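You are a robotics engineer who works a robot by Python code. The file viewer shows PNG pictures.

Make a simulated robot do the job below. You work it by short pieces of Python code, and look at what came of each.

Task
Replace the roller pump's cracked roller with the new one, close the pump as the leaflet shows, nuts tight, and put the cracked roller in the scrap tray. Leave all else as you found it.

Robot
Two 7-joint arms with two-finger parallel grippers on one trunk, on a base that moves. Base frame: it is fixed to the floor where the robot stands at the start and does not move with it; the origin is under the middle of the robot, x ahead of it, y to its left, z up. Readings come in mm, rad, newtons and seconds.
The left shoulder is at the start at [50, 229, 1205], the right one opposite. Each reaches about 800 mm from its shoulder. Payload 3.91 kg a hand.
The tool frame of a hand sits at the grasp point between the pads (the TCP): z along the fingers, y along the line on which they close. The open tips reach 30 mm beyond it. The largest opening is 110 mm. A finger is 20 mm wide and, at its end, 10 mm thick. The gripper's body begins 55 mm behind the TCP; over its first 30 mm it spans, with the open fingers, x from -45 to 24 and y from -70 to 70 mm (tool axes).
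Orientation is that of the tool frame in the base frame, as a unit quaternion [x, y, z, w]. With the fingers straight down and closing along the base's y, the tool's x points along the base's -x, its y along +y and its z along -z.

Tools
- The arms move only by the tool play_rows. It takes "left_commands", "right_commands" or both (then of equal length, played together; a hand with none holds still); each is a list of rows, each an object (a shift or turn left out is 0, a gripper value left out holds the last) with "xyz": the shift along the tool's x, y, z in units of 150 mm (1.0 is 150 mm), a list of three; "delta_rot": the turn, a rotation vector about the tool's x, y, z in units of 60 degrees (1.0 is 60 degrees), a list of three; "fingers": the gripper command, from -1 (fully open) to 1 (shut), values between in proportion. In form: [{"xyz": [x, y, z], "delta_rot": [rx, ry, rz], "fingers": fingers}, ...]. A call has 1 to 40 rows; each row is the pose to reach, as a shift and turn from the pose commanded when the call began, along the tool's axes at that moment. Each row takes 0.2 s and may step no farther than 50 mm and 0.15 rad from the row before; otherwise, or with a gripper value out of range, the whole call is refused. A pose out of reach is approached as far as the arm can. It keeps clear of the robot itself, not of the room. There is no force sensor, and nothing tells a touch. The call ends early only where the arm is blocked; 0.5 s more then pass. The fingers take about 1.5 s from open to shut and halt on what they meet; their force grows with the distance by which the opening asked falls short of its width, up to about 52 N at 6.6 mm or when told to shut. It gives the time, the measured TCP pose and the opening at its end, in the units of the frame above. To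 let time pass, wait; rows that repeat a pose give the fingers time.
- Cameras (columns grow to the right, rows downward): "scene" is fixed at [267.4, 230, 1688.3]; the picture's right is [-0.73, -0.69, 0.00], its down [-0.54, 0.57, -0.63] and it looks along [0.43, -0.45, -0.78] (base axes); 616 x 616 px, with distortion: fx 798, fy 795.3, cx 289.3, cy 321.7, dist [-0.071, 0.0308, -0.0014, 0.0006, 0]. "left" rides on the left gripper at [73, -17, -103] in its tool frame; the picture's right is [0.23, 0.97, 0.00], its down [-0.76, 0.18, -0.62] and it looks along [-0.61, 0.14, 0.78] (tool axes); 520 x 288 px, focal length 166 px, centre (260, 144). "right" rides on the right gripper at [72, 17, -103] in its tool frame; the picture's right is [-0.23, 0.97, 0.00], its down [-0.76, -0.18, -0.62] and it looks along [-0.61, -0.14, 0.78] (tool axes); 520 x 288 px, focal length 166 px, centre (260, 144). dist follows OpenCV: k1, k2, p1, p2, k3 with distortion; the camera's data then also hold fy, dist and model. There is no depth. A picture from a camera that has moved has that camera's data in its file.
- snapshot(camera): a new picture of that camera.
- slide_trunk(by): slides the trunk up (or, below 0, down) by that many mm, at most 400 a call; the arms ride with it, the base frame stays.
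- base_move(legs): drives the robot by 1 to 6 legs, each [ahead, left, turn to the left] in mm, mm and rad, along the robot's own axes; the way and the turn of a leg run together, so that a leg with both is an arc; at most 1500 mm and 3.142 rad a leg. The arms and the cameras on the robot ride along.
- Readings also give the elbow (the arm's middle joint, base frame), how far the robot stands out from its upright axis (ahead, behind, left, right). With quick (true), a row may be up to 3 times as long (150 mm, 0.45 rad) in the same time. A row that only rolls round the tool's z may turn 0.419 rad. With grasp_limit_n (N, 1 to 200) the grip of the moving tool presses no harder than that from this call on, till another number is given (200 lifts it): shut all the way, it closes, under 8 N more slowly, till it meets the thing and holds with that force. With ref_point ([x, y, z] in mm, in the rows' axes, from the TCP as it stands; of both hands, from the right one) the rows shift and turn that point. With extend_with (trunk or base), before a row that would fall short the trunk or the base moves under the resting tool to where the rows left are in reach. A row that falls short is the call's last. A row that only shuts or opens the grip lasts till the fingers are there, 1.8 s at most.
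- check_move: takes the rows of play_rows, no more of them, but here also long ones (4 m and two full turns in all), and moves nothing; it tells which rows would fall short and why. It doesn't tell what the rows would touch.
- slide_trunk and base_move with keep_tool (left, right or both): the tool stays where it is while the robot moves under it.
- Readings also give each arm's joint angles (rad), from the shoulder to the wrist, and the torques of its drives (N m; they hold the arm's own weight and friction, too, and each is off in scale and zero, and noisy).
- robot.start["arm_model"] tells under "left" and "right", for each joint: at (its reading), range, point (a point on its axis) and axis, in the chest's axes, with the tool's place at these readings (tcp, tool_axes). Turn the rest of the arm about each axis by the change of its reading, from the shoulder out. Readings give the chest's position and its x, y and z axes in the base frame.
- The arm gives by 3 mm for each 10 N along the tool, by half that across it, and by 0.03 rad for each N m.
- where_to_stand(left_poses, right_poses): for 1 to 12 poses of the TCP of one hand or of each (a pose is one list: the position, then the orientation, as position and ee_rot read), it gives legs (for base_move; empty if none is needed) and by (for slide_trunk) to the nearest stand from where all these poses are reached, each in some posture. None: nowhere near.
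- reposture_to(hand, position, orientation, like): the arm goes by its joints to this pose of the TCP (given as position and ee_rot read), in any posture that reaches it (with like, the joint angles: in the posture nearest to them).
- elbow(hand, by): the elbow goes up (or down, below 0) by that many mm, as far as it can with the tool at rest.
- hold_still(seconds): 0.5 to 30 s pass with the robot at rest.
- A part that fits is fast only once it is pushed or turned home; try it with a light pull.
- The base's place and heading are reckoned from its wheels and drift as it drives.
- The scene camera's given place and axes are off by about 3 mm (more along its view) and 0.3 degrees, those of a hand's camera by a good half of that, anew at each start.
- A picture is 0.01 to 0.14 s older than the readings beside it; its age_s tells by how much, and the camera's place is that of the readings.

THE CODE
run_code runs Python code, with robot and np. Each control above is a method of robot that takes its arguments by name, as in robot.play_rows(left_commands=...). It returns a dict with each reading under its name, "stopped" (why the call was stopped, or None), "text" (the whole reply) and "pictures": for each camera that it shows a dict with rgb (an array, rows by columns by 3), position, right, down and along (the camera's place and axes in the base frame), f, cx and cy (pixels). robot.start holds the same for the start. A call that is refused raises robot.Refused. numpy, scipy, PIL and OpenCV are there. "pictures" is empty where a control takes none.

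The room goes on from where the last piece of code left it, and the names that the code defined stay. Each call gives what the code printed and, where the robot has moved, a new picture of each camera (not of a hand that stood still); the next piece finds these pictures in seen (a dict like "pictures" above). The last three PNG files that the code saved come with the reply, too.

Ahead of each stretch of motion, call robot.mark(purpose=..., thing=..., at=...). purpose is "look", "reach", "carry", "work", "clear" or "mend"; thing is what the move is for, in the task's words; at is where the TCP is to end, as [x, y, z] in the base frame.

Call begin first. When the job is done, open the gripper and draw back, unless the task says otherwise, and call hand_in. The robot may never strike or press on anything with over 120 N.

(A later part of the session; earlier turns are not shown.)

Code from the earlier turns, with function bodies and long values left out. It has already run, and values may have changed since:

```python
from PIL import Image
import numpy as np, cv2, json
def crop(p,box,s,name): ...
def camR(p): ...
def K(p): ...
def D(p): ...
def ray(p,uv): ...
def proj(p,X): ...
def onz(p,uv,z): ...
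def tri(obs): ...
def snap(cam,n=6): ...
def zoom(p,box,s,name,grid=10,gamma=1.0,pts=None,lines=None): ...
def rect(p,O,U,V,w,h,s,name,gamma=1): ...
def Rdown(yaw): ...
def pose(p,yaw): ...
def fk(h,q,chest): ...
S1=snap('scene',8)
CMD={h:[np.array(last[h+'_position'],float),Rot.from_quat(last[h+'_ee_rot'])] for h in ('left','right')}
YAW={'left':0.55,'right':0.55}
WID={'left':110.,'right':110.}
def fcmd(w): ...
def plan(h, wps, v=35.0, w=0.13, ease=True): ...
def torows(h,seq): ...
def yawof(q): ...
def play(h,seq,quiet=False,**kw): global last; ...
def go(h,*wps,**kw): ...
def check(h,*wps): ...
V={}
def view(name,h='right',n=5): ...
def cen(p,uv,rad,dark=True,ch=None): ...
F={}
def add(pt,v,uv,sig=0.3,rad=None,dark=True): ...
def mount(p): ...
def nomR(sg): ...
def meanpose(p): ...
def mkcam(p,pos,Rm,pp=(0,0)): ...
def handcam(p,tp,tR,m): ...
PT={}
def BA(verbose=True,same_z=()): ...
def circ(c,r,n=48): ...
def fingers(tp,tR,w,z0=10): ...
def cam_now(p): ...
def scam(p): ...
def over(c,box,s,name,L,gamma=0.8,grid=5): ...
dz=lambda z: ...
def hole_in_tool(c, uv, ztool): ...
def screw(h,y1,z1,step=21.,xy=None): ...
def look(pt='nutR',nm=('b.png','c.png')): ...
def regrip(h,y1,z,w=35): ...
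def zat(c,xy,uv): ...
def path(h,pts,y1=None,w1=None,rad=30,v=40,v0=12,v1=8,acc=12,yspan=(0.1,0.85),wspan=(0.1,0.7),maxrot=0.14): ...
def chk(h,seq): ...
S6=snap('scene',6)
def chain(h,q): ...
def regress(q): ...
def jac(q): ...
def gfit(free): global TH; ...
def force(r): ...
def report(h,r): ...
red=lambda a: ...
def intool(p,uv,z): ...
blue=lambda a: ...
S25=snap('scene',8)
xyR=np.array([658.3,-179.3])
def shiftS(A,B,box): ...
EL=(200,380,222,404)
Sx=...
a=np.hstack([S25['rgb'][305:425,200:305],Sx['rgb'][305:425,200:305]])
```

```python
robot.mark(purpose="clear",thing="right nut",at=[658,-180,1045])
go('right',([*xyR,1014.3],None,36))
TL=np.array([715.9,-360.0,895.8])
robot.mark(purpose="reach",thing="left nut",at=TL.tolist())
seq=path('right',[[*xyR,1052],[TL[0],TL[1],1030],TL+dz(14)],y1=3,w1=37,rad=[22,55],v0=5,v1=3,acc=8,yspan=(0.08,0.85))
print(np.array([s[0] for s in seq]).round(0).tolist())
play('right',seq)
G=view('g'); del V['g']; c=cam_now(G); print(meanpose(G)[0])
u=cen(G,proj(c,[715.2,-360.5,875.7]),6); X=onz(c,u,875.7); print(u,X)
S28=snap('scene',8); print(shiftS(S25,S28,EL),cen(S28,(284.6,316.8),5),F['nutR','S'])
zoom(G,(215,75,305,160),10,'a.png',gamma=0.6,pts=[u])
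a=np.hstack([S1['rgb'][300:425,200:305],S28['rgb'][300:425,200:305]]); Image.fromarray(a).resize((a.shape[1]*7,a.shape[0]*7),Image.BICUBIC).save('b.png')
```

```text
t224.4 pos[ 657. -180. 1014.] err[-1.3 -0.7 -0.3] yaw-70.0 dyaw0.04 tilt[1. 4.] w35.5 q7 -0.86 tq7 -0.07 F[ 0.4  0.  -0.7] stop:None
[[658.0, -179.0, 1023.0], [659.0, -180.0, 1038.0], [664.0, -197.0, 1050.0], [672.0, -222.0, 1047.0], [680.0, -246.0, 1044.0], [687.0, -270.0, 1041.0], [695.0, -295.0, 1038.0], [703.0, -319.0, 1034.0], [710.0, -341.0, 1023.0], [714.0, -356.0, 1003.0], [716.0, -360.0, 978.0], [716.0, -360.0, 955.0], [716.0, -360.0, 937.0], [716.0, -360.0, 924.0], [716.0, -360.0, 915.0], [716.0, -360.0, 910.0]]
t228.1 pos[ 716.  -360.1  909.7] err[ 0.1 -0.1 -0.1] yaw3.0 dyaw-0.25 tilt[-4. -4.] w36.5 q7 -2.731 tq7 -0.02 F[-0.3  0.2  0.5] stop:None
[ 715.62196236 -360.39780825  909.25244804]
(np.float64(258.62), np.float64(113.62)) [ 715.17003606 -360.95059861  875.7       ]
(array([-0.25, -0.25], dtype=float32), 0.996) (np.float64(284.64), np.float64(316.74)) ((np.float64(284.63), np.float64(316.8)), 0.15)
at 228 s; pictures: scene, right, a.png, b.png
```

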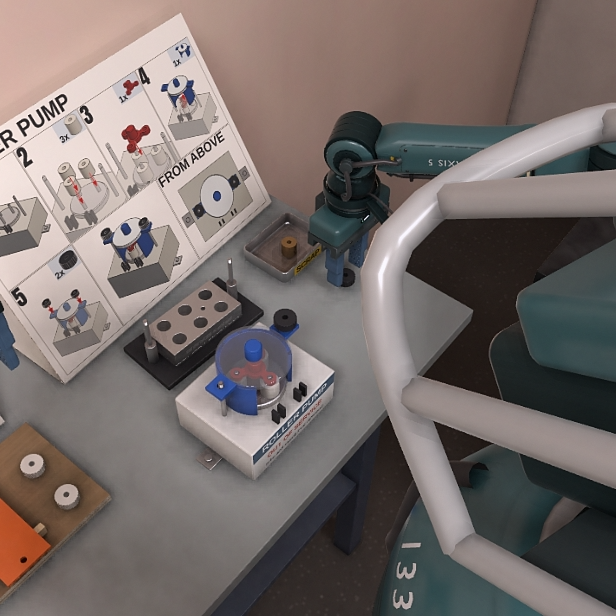

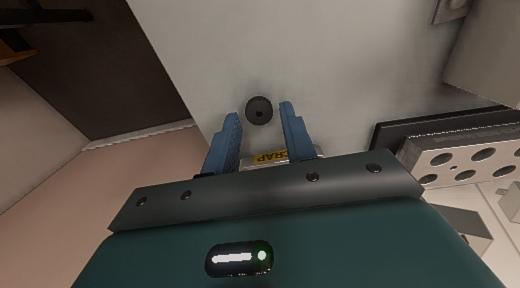

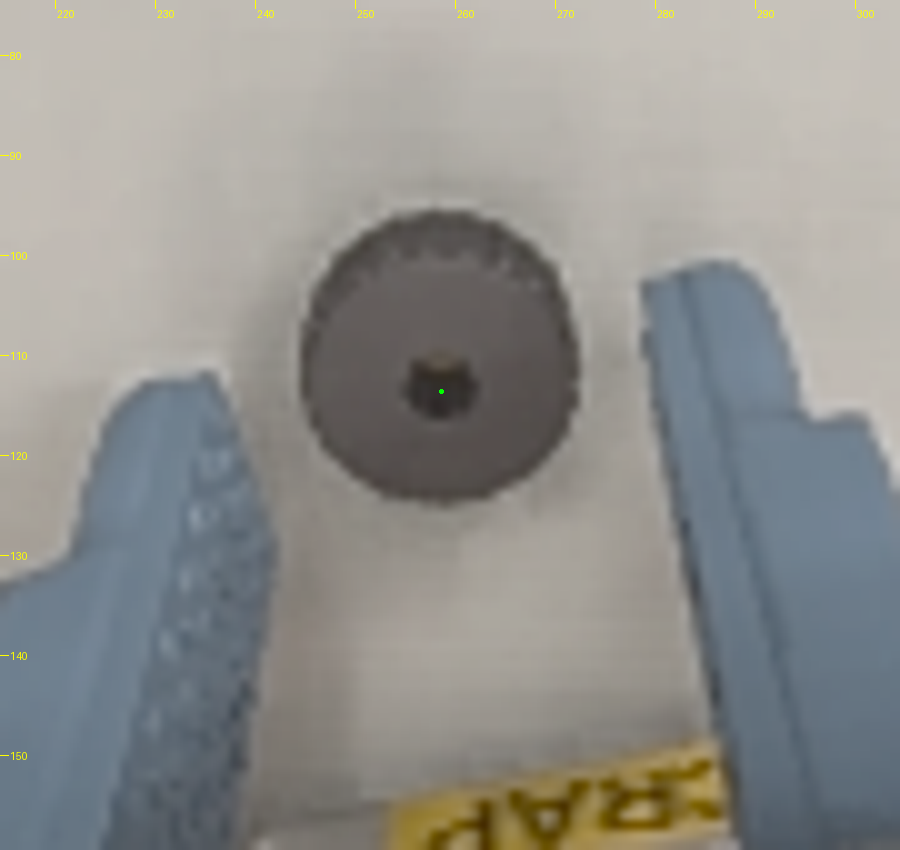

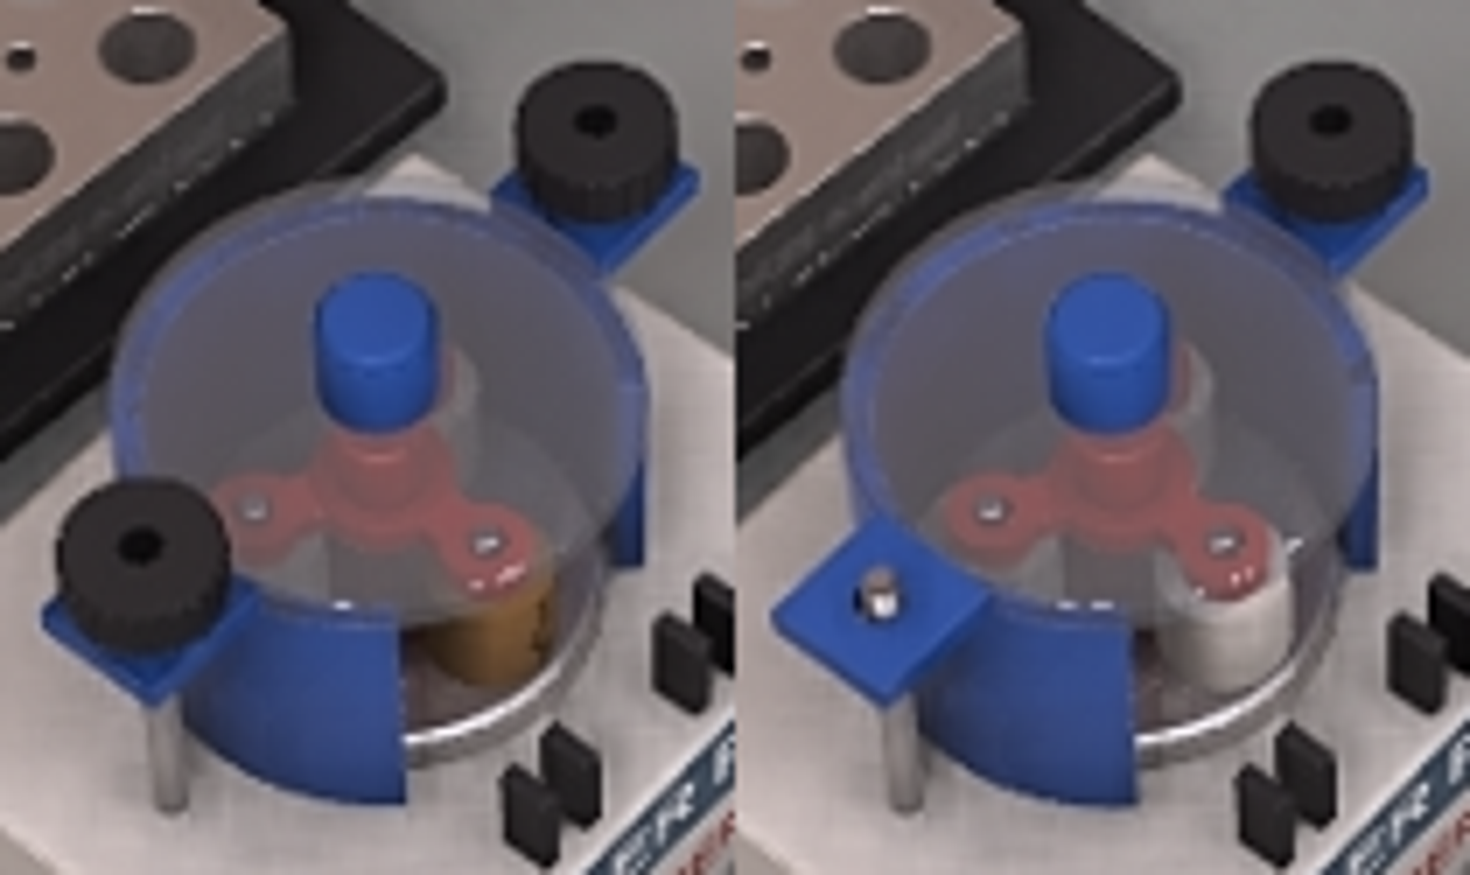

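```python
go('right',([715.4,-360.4,896.2],None,35,5),(None,None,0))
R29=view('R29'); tp,tR=meanpose(R29); zN=tp[2]-875.7
uh=cen(R29,(259.5,121.5),6.5); print(tp,uh,intool(R29,uh,zN))
robot.mark(purpose="carry",thing="left nut",at=[650.1,-72.8,1017])
hv=np.array([650.4,-72.2,1024.5])
seq=path('right',[[715.4,-360.4,1058],[hv[0],hv[1],1062],hv],y1=52,rad=[65,20],v0=6,v1=3,acc=8,yspan=(0.35,0.93))
print(np.array([s[0] for s in seq]).round(0).tolist())
play('right',seq)
R30=view('R30'); c=cam_now(R30); tp,tR=meanpose(R30)
hT=intool(R29,uh,zN); print(tp,hT,(tp+tR.apply(hT))-PT['nutL'])
S30=snap('scene',8)
Lp=[circ([*PT['nutL'][:2],tp[2]-zN],12.5),circ([*PT['nutL'][:2],tp[2]-zN],3)]
over(c,(215,75,305,160),10,'a.png',Lp+[circ([*PT['nutL'][:2],919.8],3)],gamma=0.6)
over(scam(S30),(190,345,250,405),14,'b.png',Lp,gamma=0.6)
```

```text
t229.6 pos[ 715.3 -363.1  895.6] err[-0.1 -2.7 -0.6] yaw3.0 dyaw0.21 tilt[ 0. -2.] w23.7 q7 -2.745 tq7 -0.01 F[ 0.3  0.2 -0.1] stop:None
[ 715.138934   -362.50410661  896.14014087] (np.float64(259.63), np.float64(122.42)) [-1.29875558  0.17090484 20.44014087]
[[715.0, -360.0, 906.0], [715.0, -360.0, 924.0], [715.0, -360.0, 950.0], [715.0, -360.0, 984.0], [714.0, -356.0, 1024.0], [709.0, -330.0, 1052.0], [700.0, -292.0, 1059.0], [691.0, -253.0, 1059.0], [682.0, -214.0, 1060.0], [674.0, -176.0, 1061.0], [666.0, -143.0, 1061.0], [660.0, -115.0, 1061.0], [655.0, -91.0, 1062.0], [651.0, -75.0, 1054.0], [650.0, -72.0, 1040.0], [650.0, -72.0, 1030.0], [650.0, -72.0, 1024.0]]
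t233.3 pos[ 651.2  -73.  1024. ] err[ 0.8 -0.8 -0.5] yaw52.0 dyaw-0.15 tilt[ 1. -2.] w23.6 q7 -2.766 tq7 0.06 F[-0.4 -0.2  1.5] stop:None
[ 650.5790247   -72.11426512 1023.76716201] [-1.29875558  0.17090484 20.44014087] [1.1936382  1.80661773 9.77969846]
at 233 s; pictures: scene, right, a.png, b.png
```

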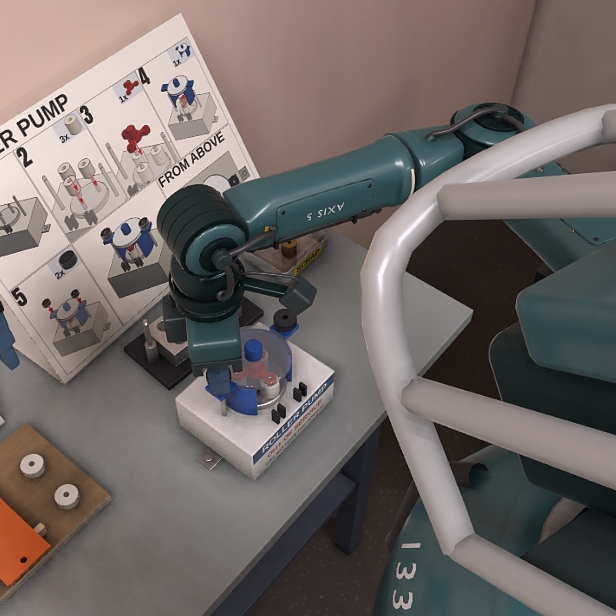

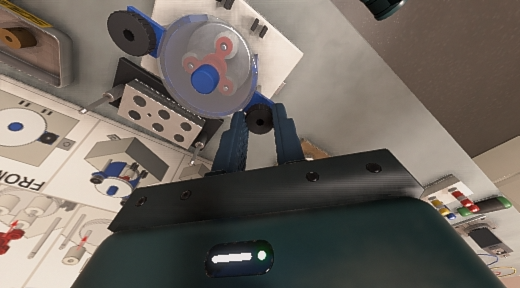

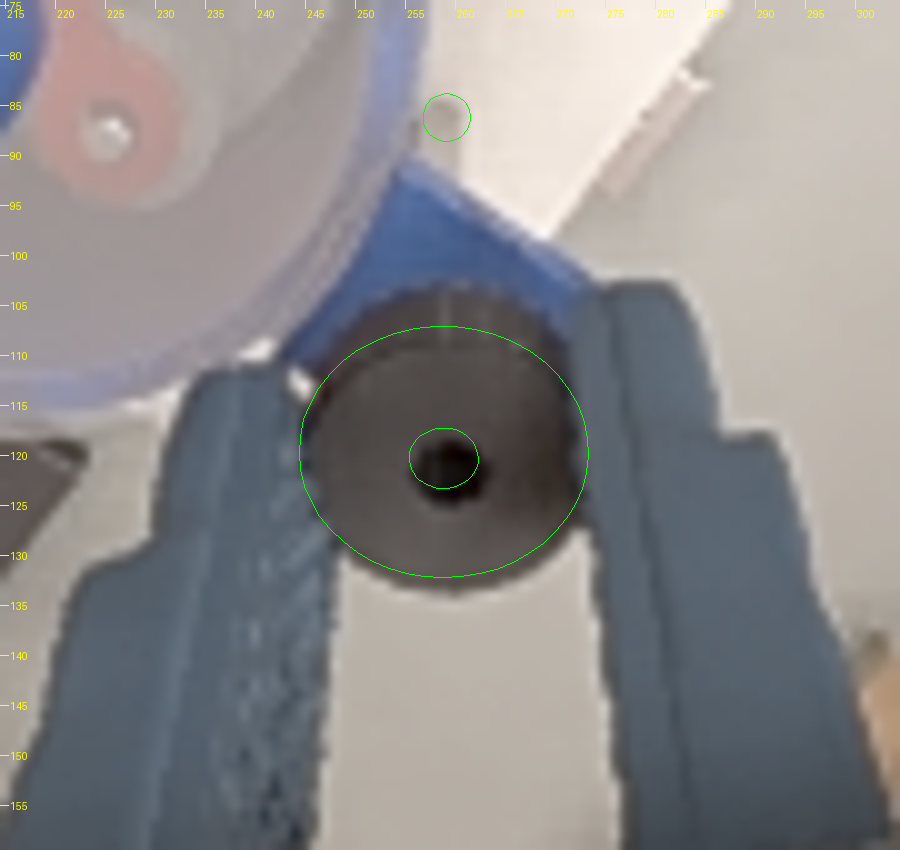

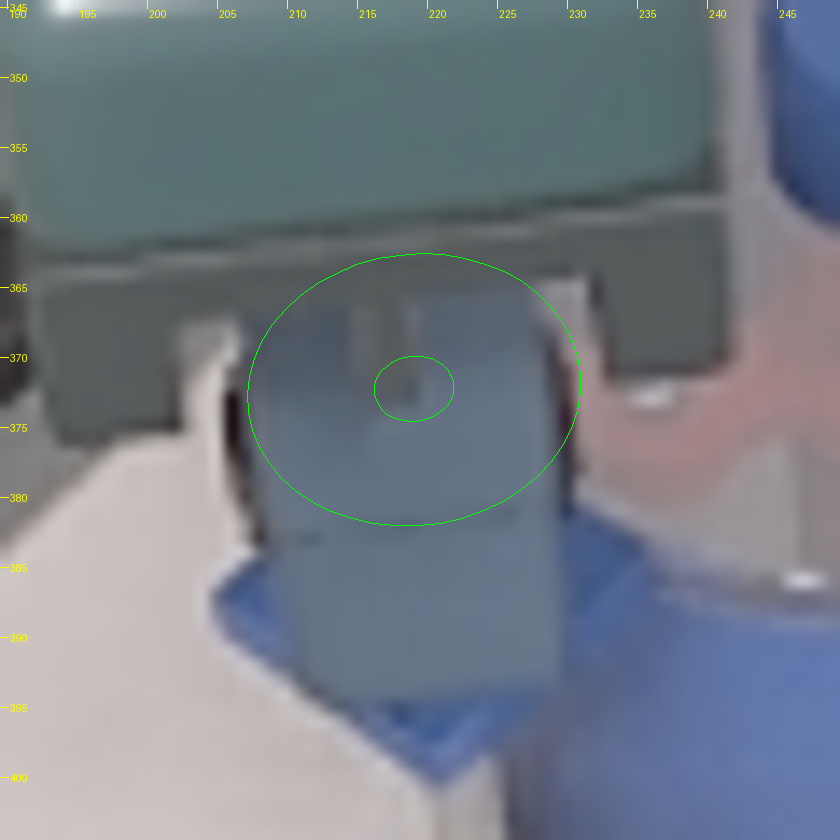

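```python
xy=hv[:2]+np.array([-0.5,-1.1])
r=go('right',([*xy,1021],None,0,2.5),([*xy,1015.8],None,0,2.6))
G=view('g'); del V['g']; print(meanpose(G)[0])
c=cam_now(G); tp,tR=meanpose(G); print((tp+tR.apply(hT))-PT['nutL'])
robot.mark(purpose="work",thing="left nut",at=[650.1,-72.8,1014])
xyL=np.array([650.5,-72.3])
if tp[2]<1019.3:
    r=play('right',screw('right',-271,1014.9,step=20,xy=xyL))
    r=go('right',([*xyL,1019.5],None,0,5))
G3=look('nutL')
```

```text
t234.3 pos[ 648.9  -74.3 1017.9] err[-1.  -1.   2.1] yaw52.0 dyaw-0.20 tilt[ 5. -2.] w23.7 q7 -2.766 tq7 -0.09 F[1.5 1.8 6.5] stop:None
[ 649.64643356  -74.37092344 1018.18675413]
[ 0.34679111 -0.45255643  4.20224785]
t238.2 pos[ 650.4  -73.1 1016. ] err[-0.1 -0.8  1.1] yaw-271.0 dyaw0.19 tilt[ 3. -3.] w23.6 q7 2.836 tq7 0.05 F[-1.1 -0.3  6.9] stop:None
t238.6 pos[ 650.5  -73.1 1016. ] err[ 0.  -0.8 -3.5] yaw-271.0 dyaw0.19 tilt[ 1. -1.] w23.6 q7 2.838 tq7 0.05 F[ 0.4  0.7 -5.6] stop:None
tool [ 650.21  -73.22 1016.23]
at 239 s; pictures: scene, right, b.png, c.png
```

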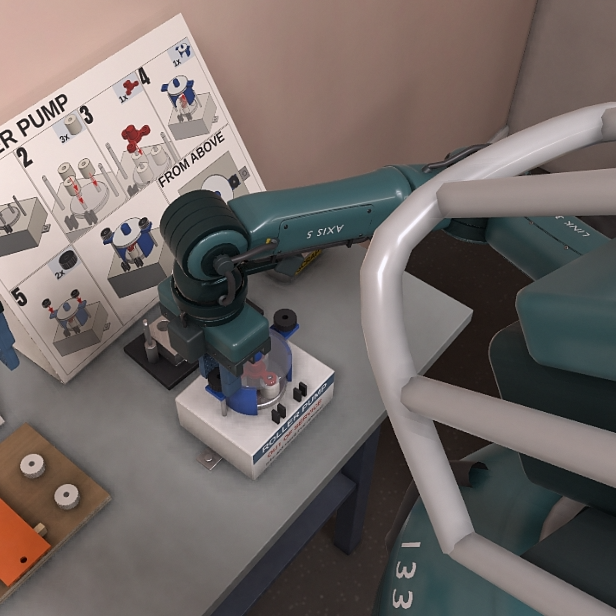

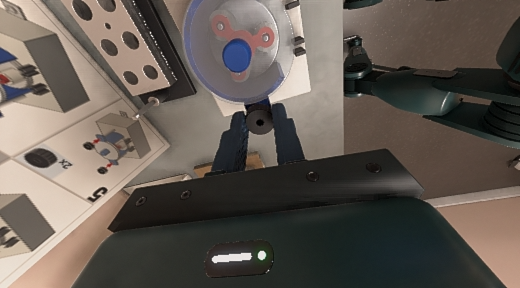

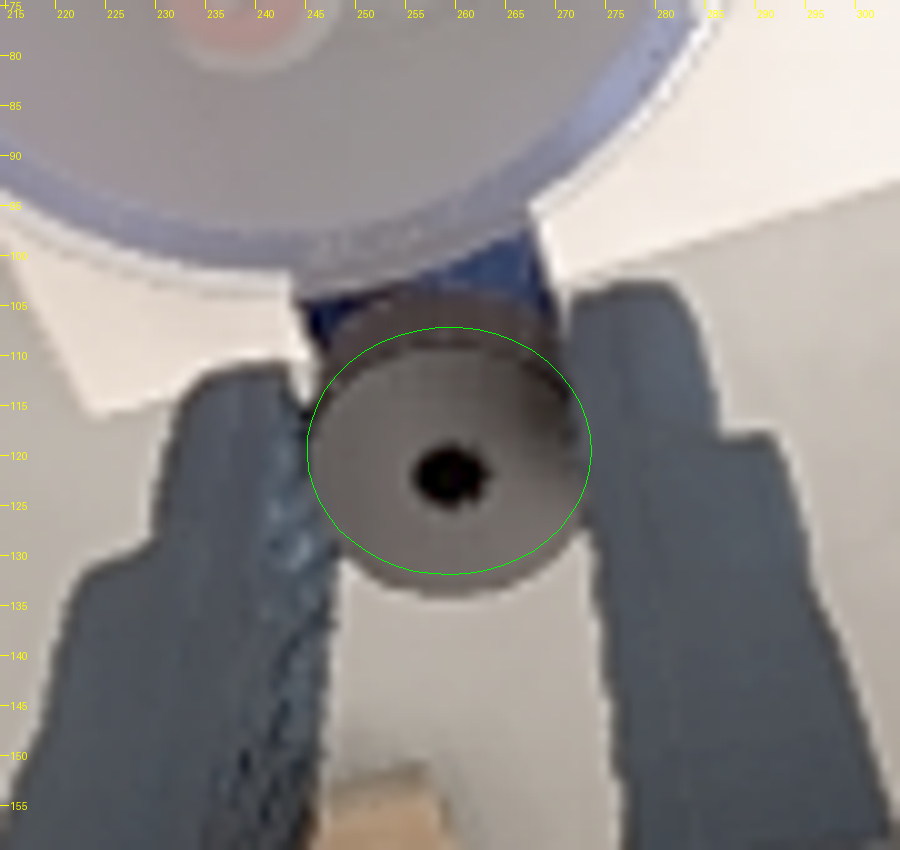

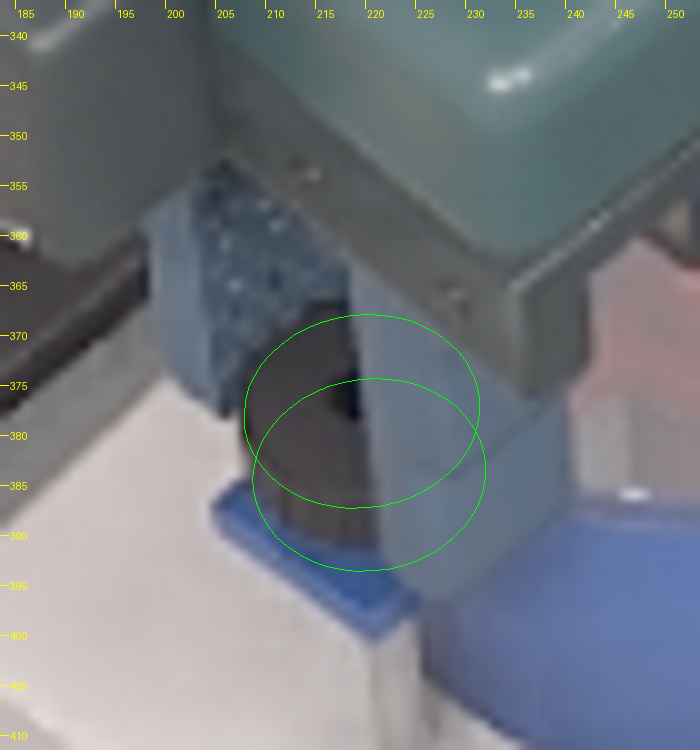

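```python
z=1016.4; xyL=np.array([650.5,-72.2])
for k in range(3):
    s=[(CMD['right'][0].copy(),YAW['right'],35)]; WID['right']=35; s+=screw('right',52,z,xy=xyL,step=22)
    play('right',s)
    go('right',(None,None,0),quiet=True)
    r=play('right',screw('right',-271,z-1.1,step=22,xy=xyL)); z-=0.9
    print(r['right_elbow'])
    if abs(r['right_joint torques'][6])>0.2: break
G3=look('nutL')
```

```text
t242.5 pos[ 650.1  -72.6 1015.9] err[-0.4 -0.4 -0.5] yaw52.0 dyaw0.21 tilt[ 4. -0.] w34.8 q7 -2.772 tq7 0.05 F[-0.2  0.2  0.4] stop:None
t246.8 pos[ 649.9  -73.3 1015.8] err[-0.6 -1.1  0.5] yaw-271.0 dyaw0.03 tilt[1. 1.] w23.9 q7 2.852 tq7 -0.04 F[ 0.6 -0.9  3.4] stop:None
[544.5, -349.8, 1153.8]
t250.6 pos[ 651.3  -72.9 1015.3] err[ 0.8 -0.7 -0.2] yaw52.0 dyaw0.21 tilt[0. 4.] w34.7 q7 -2.779 tq7 -0.03 F[0.4 0.2 0.4] stop:None
t254.9 pos[ 651.3  -72.8 1014.9] err[ 0.8 -0.6  0.5] yaw-271.0 dyaw-0.05 tilt[-0. -3.] w23.5 q7 2.85 tq7 0.08 F[0.9 1.5 2.6] stop:None
[541.3, -347.6, 1154.0]
t258.7 pos[ 651.4  -73.  1014.6] err[ 0.9 -0.8  0. ] yaw52.0 dyaw0.21 tilt[1. 3.] w34.6 q7 -2.777 tq7 0.02 F[0.2 0.1 0.5] stop:None
t263.0 pos[ 650.8  -72.8 1012.1] err[ 0.3 -0.6 -1.4] yaw-271.0 dyaw0.03 tilt[-1.  1.] w23.6 q7 2.848 tq7 -0.07 F[0.2 0.  0.1] stop:None
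[541.1, -348.8, 1156.2]
tool [ 650.26  -72.73 1012.48]
at 263 s; pictures: scene, right, b.png, c.png
```

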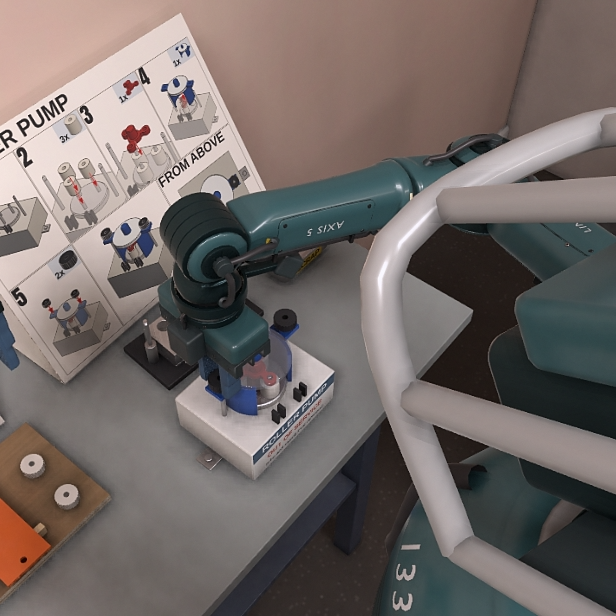

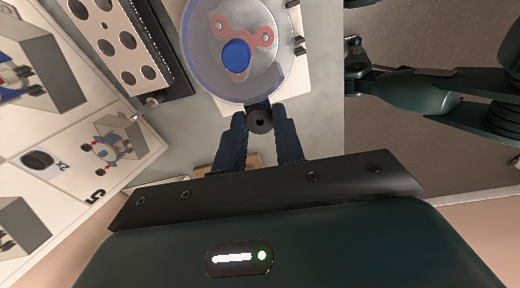

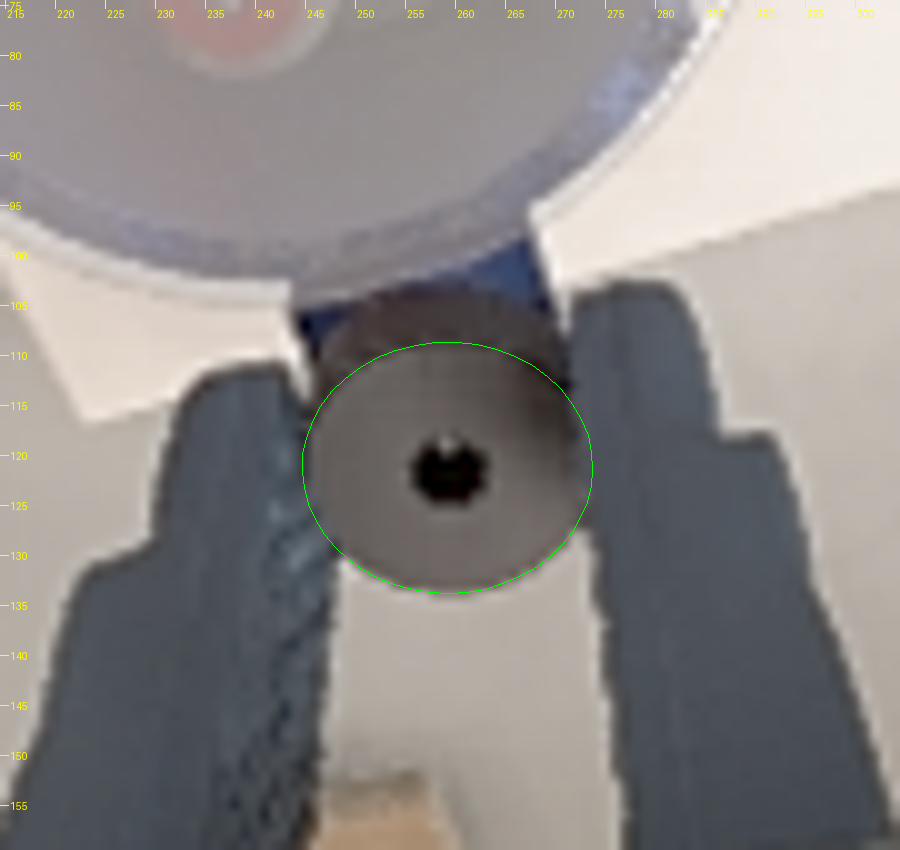

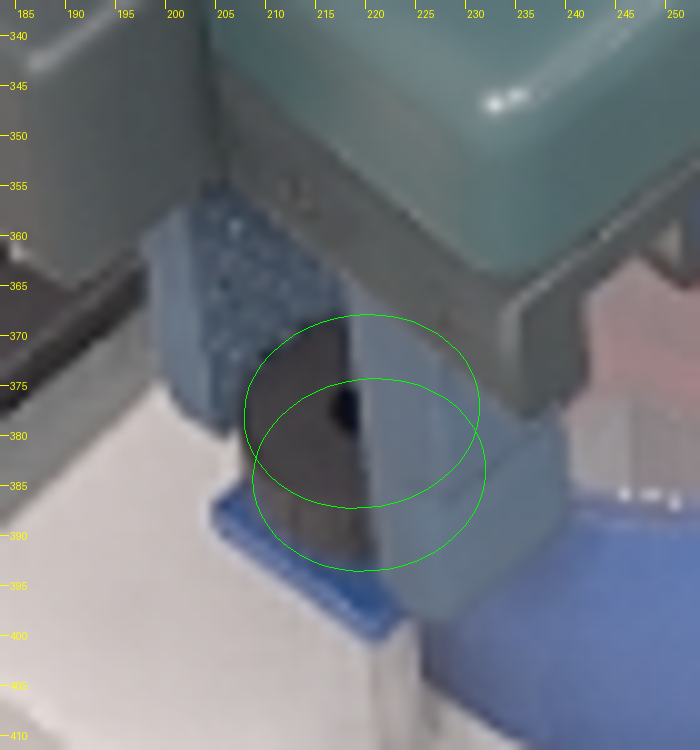

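```python
ER=(288,320,302,336)
play('right',regrip('right',52,1014.0))
go('right',(None,None,0),quiet=True)
r=play('right',screw('right',-48,1013.7,step=20))
for k in range(7):
    if abs(r['right_joint torques'][6])>0.35: break
    r=play('right',screw('right',YAW['right']-30,1013.6-0.08*k,step=15))
Sx=snap('scene',8)
a=np.hstack([S1['rgb'][300:425,200:305],Sx['rgb'][300:425,200:305]]); Image.fromarray(a).resize((a.shape[1]*7,a.shape[0]*7),Image.BICUBIC).save('a.png')
G3=look('nutL')
```

```text
t267.1 pos[ 650.4  -73.7 1014. ] err[-0.1 -1.5  0. ] yaw52.0 dyaw0.21 tilt[-2. -1.] w34.5 q7 -2.777 tq7 -0.07 F[0.2 0.  0.5] stop:None
t269.0 pos[ 649.2  -73.1 1014.8] err[-1.3 -0.9  1.1] yaw-48.0 dyaw0.10 tilt[2. 5.] w24.0 q7 -1.031 tq7 0.11 F[-1.   1.7  2.1] stop:None
t269.8 pos[ 649.6  -72.8 1014.7] err[-0.9 -0.6  1.1] yaw-78.0 dyaw0.18 tilt[6. 1.] w24.0 q7 -0.51 tq7 0.09 F[ 0.6  3.4 -1. ] stop:None
t270.5 pos[ 651.5  -70.9 1013.1] err[ 1.   1.3 -0.4] yaw-108.0 dyaw0.34 tilt[ 6. -1.] w24.0 q7 0.009 tq7 0.19 F[0.7 2.9 2. ] stop:None
t271.3 pos[ 651.9  -71.2 1013. ] err[ 1.4  1.  -0.4] yaw-138.0 dyaw-0.06 tilt[ 7. -2.] w23.7 q7 0.536 tq7 0.22 F[1.1 1.4 2.7] stop:None
t272.0 pos[ 651.1  -73.  1014. ] err[ 0.6 -0.8  0.6] yaw-168.0 dyaw0.40 tilt[ 2. -2.] w23.7 q7 1.049 tq7 0.22 F[2.8 0.1 2. ] stop:None
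t272.8 pos[ 651.1  -73.4 1013.9] err[ 0.6 -1.2  0.6] yaw-198.0 dyaw0.64 tilt[ 1. -6.] w23.7 q7 1.564 tq7 0.35 F[2.8 1.4 2.7] stop:None
t273.6 pos[ 650.7  -74.9 1013.8] err[ 0.2 -2.7  0.6] yaw-228.0 dyaw0.61 tilt[ 0. -4.] w23.9 q7 2.087 tq7 0.39 F[ 1.2 -0.2  1.4] stop:None
tool [ 650.86  -74.68 1013.39]
at 274 s; pictures: scene, right, a.png, b.png, c.png
```

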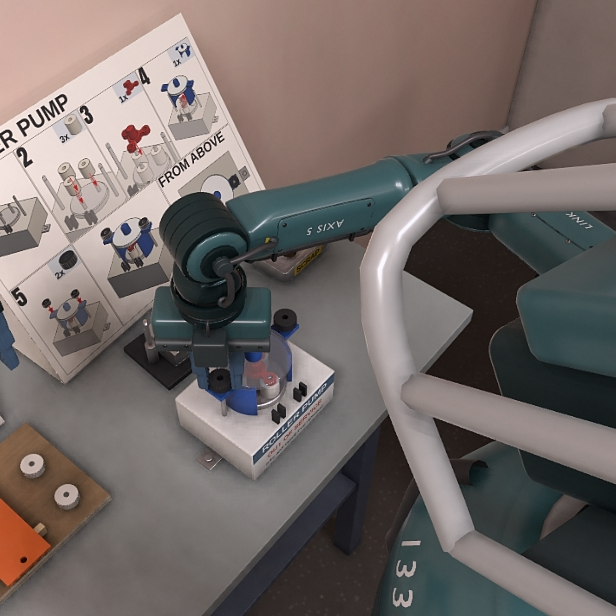

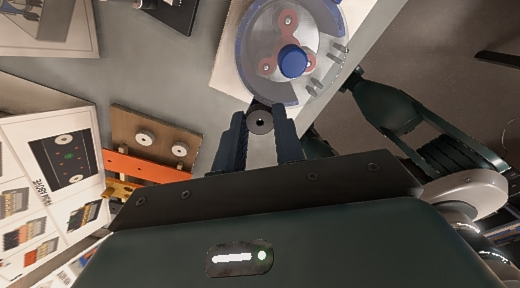

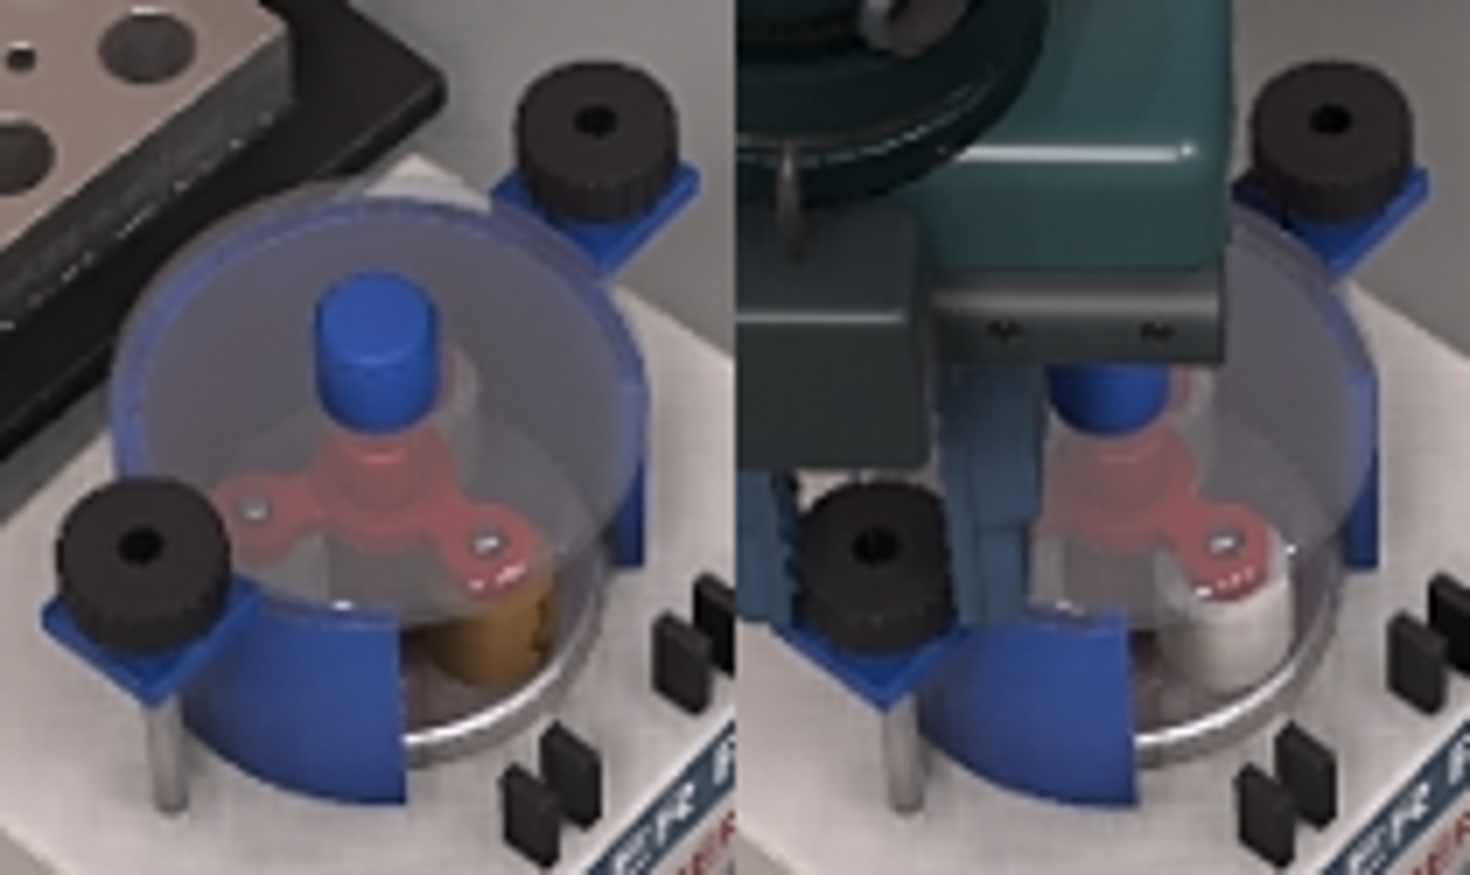

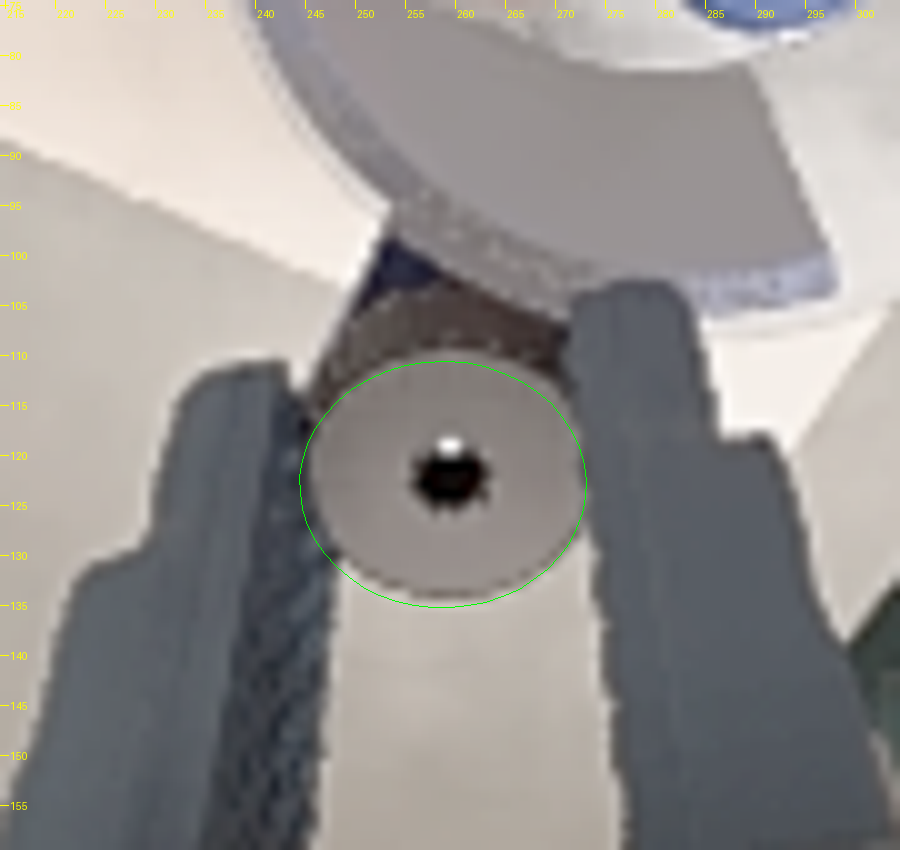

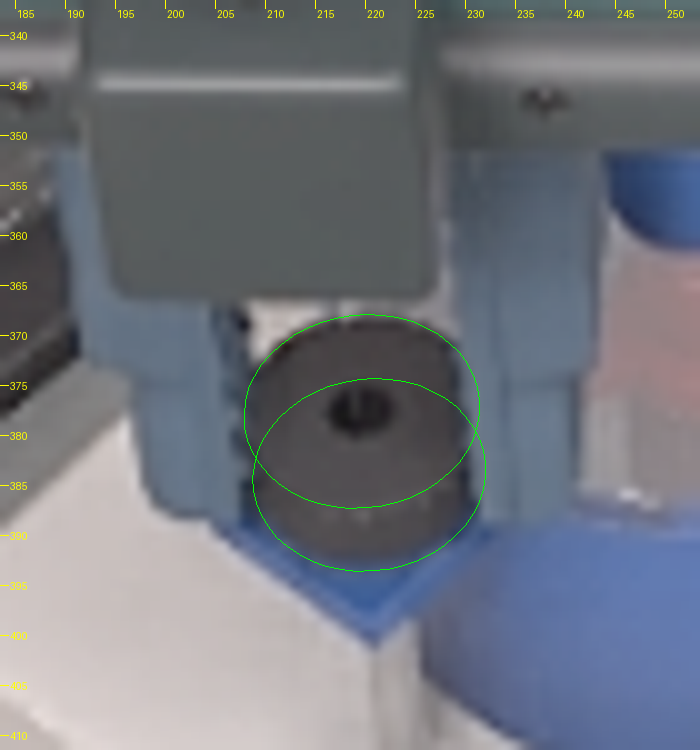

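```python
print(cen(Sx,(219.5,377.6),5),F['nutL','S'])
for y in (-250,-272):
    r=play('right',screw('right',y,1013.0,step=11))
    if abs(r['right_joint torques'][6])>0.8: break
G3=look('nutL')
```

```text
(np.float64(219.68), np.float64(377.56)) ((np.float64(219.61), np.float64(377.55)), 0.15)
t274.5 pos[ 650.3  -75.  1013.8] err[-0.2 -2.8  0.8] yaw-250.0 dyaw0.78 tilt[ 2. -4.] w23.9 q7 2.464 tq7 0.46 F[ 1.1 -1.1  3.1] stop:None
t275.4 pos[ 650.7  -73.5 1014. ] err[ 0.2 -1.3  1. ] yaw-272.0 dyaw0.79 tilt[0. 0.] w23.9 q7 2.847 tq7 0.56 F[ 2.  -0.7  2.8] stop:None
tool [ 650.55  -73.52 1013.08]
at 275 s; pictures: scene, right, b.png, c.png
```

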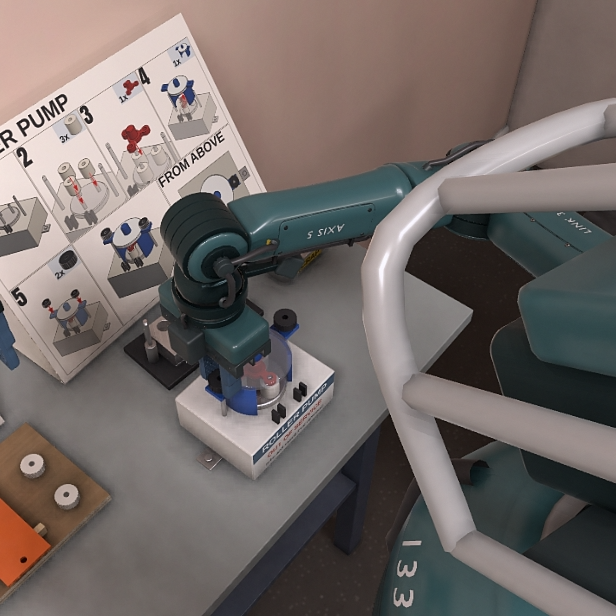

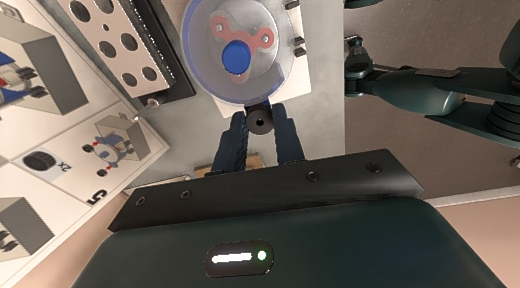

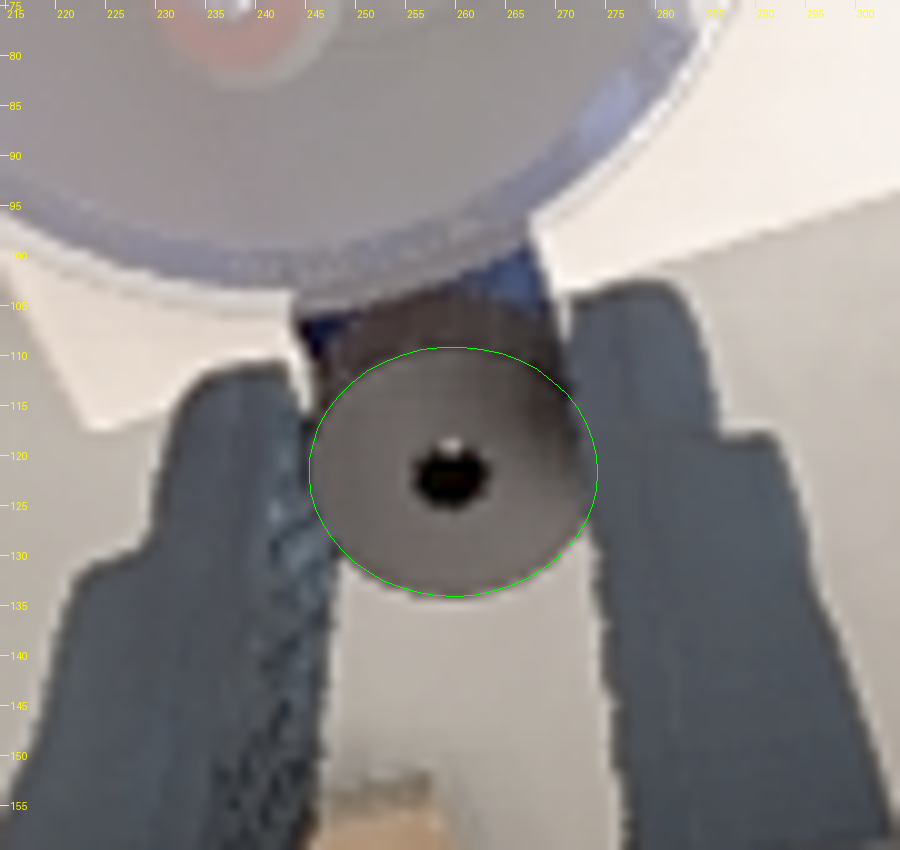

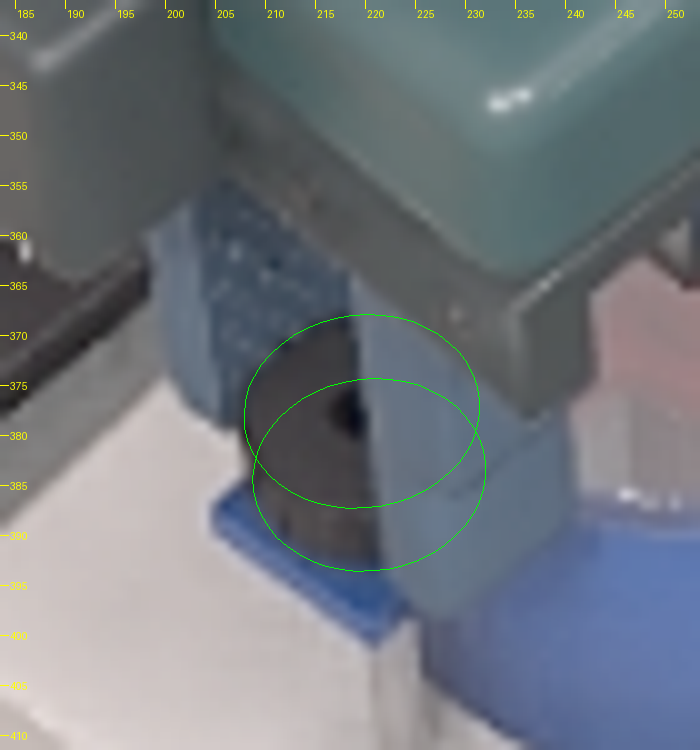

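```python
s=[(CMD['right'][0].copy(),YAW['right'],35)]; WID['right']=35; s+=screw('right',50,1013.3,xy=xyL,step=22)
play('right',s)
go('right',(None,None,0),quiet=True)
tq=[]
for k in range(5):
    r=play('right',screw('right',YAW['right']-(24 if k==0 else 20),1013.1,step=10)); tq.append(r['right_joint torques'][6])
    if tq[-1]>0.82 or (len(tq)>2 and tq[-1]<tq[-3]+0.03): break
Sx=snap('scene',8)
a=np.hstack([S1['rgb'][300:425,200:305],Sx['rgb'][300:425,200:305]]); Image.fromarray(a).resize((a.shape[1]*7,a.shape[0]*7),Image.BICUBIC).save('a.png')
G3=look('nutL')
```

```text
t279.2 pos[ 649.5  -73.8 1013.2] err[-1.  -1.6 -0.1] yaw50.0 dyaw0.05 tilt[ 1. -2.] w34.6 q7 -2.74 tq7 0.01 F[-0.1  0.1 -0. ] stop:None
t281.0 pos[ 649.8  -73.8 1013.3] err[-0.7 -1.6  0.2] yaw26.0 dyaw0.35 tilt[ 4. -1.] w24.5 q7 -2.325 tq7 0.29 F[0.2 0.3 2.7] stop:None
t281.8 pos[ 649.2  -73.9 1013.1] err[-1.3 -1.7  0. ] yaw6.0 dyaw1.45 tilt[0. 0.] w23.9 q7 -1.995 tq7 0.76 F[-1.1  2.1  0.2] stop:None
t282.6 pos[ 649.7  -73.8 1013.2] err[-0.8 -1.6  0.1] yaw-14.0 dyaw0.22 tilt[ 2. -0.] w24.2 q7 -1.627 tq7 0.19 F[ 0.1  1.  -0.1] stop:None
tool [ 649.48  -72.94 1012.52]
at 283 s; pictures: scene, right, a.png, b.png, c.png
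```

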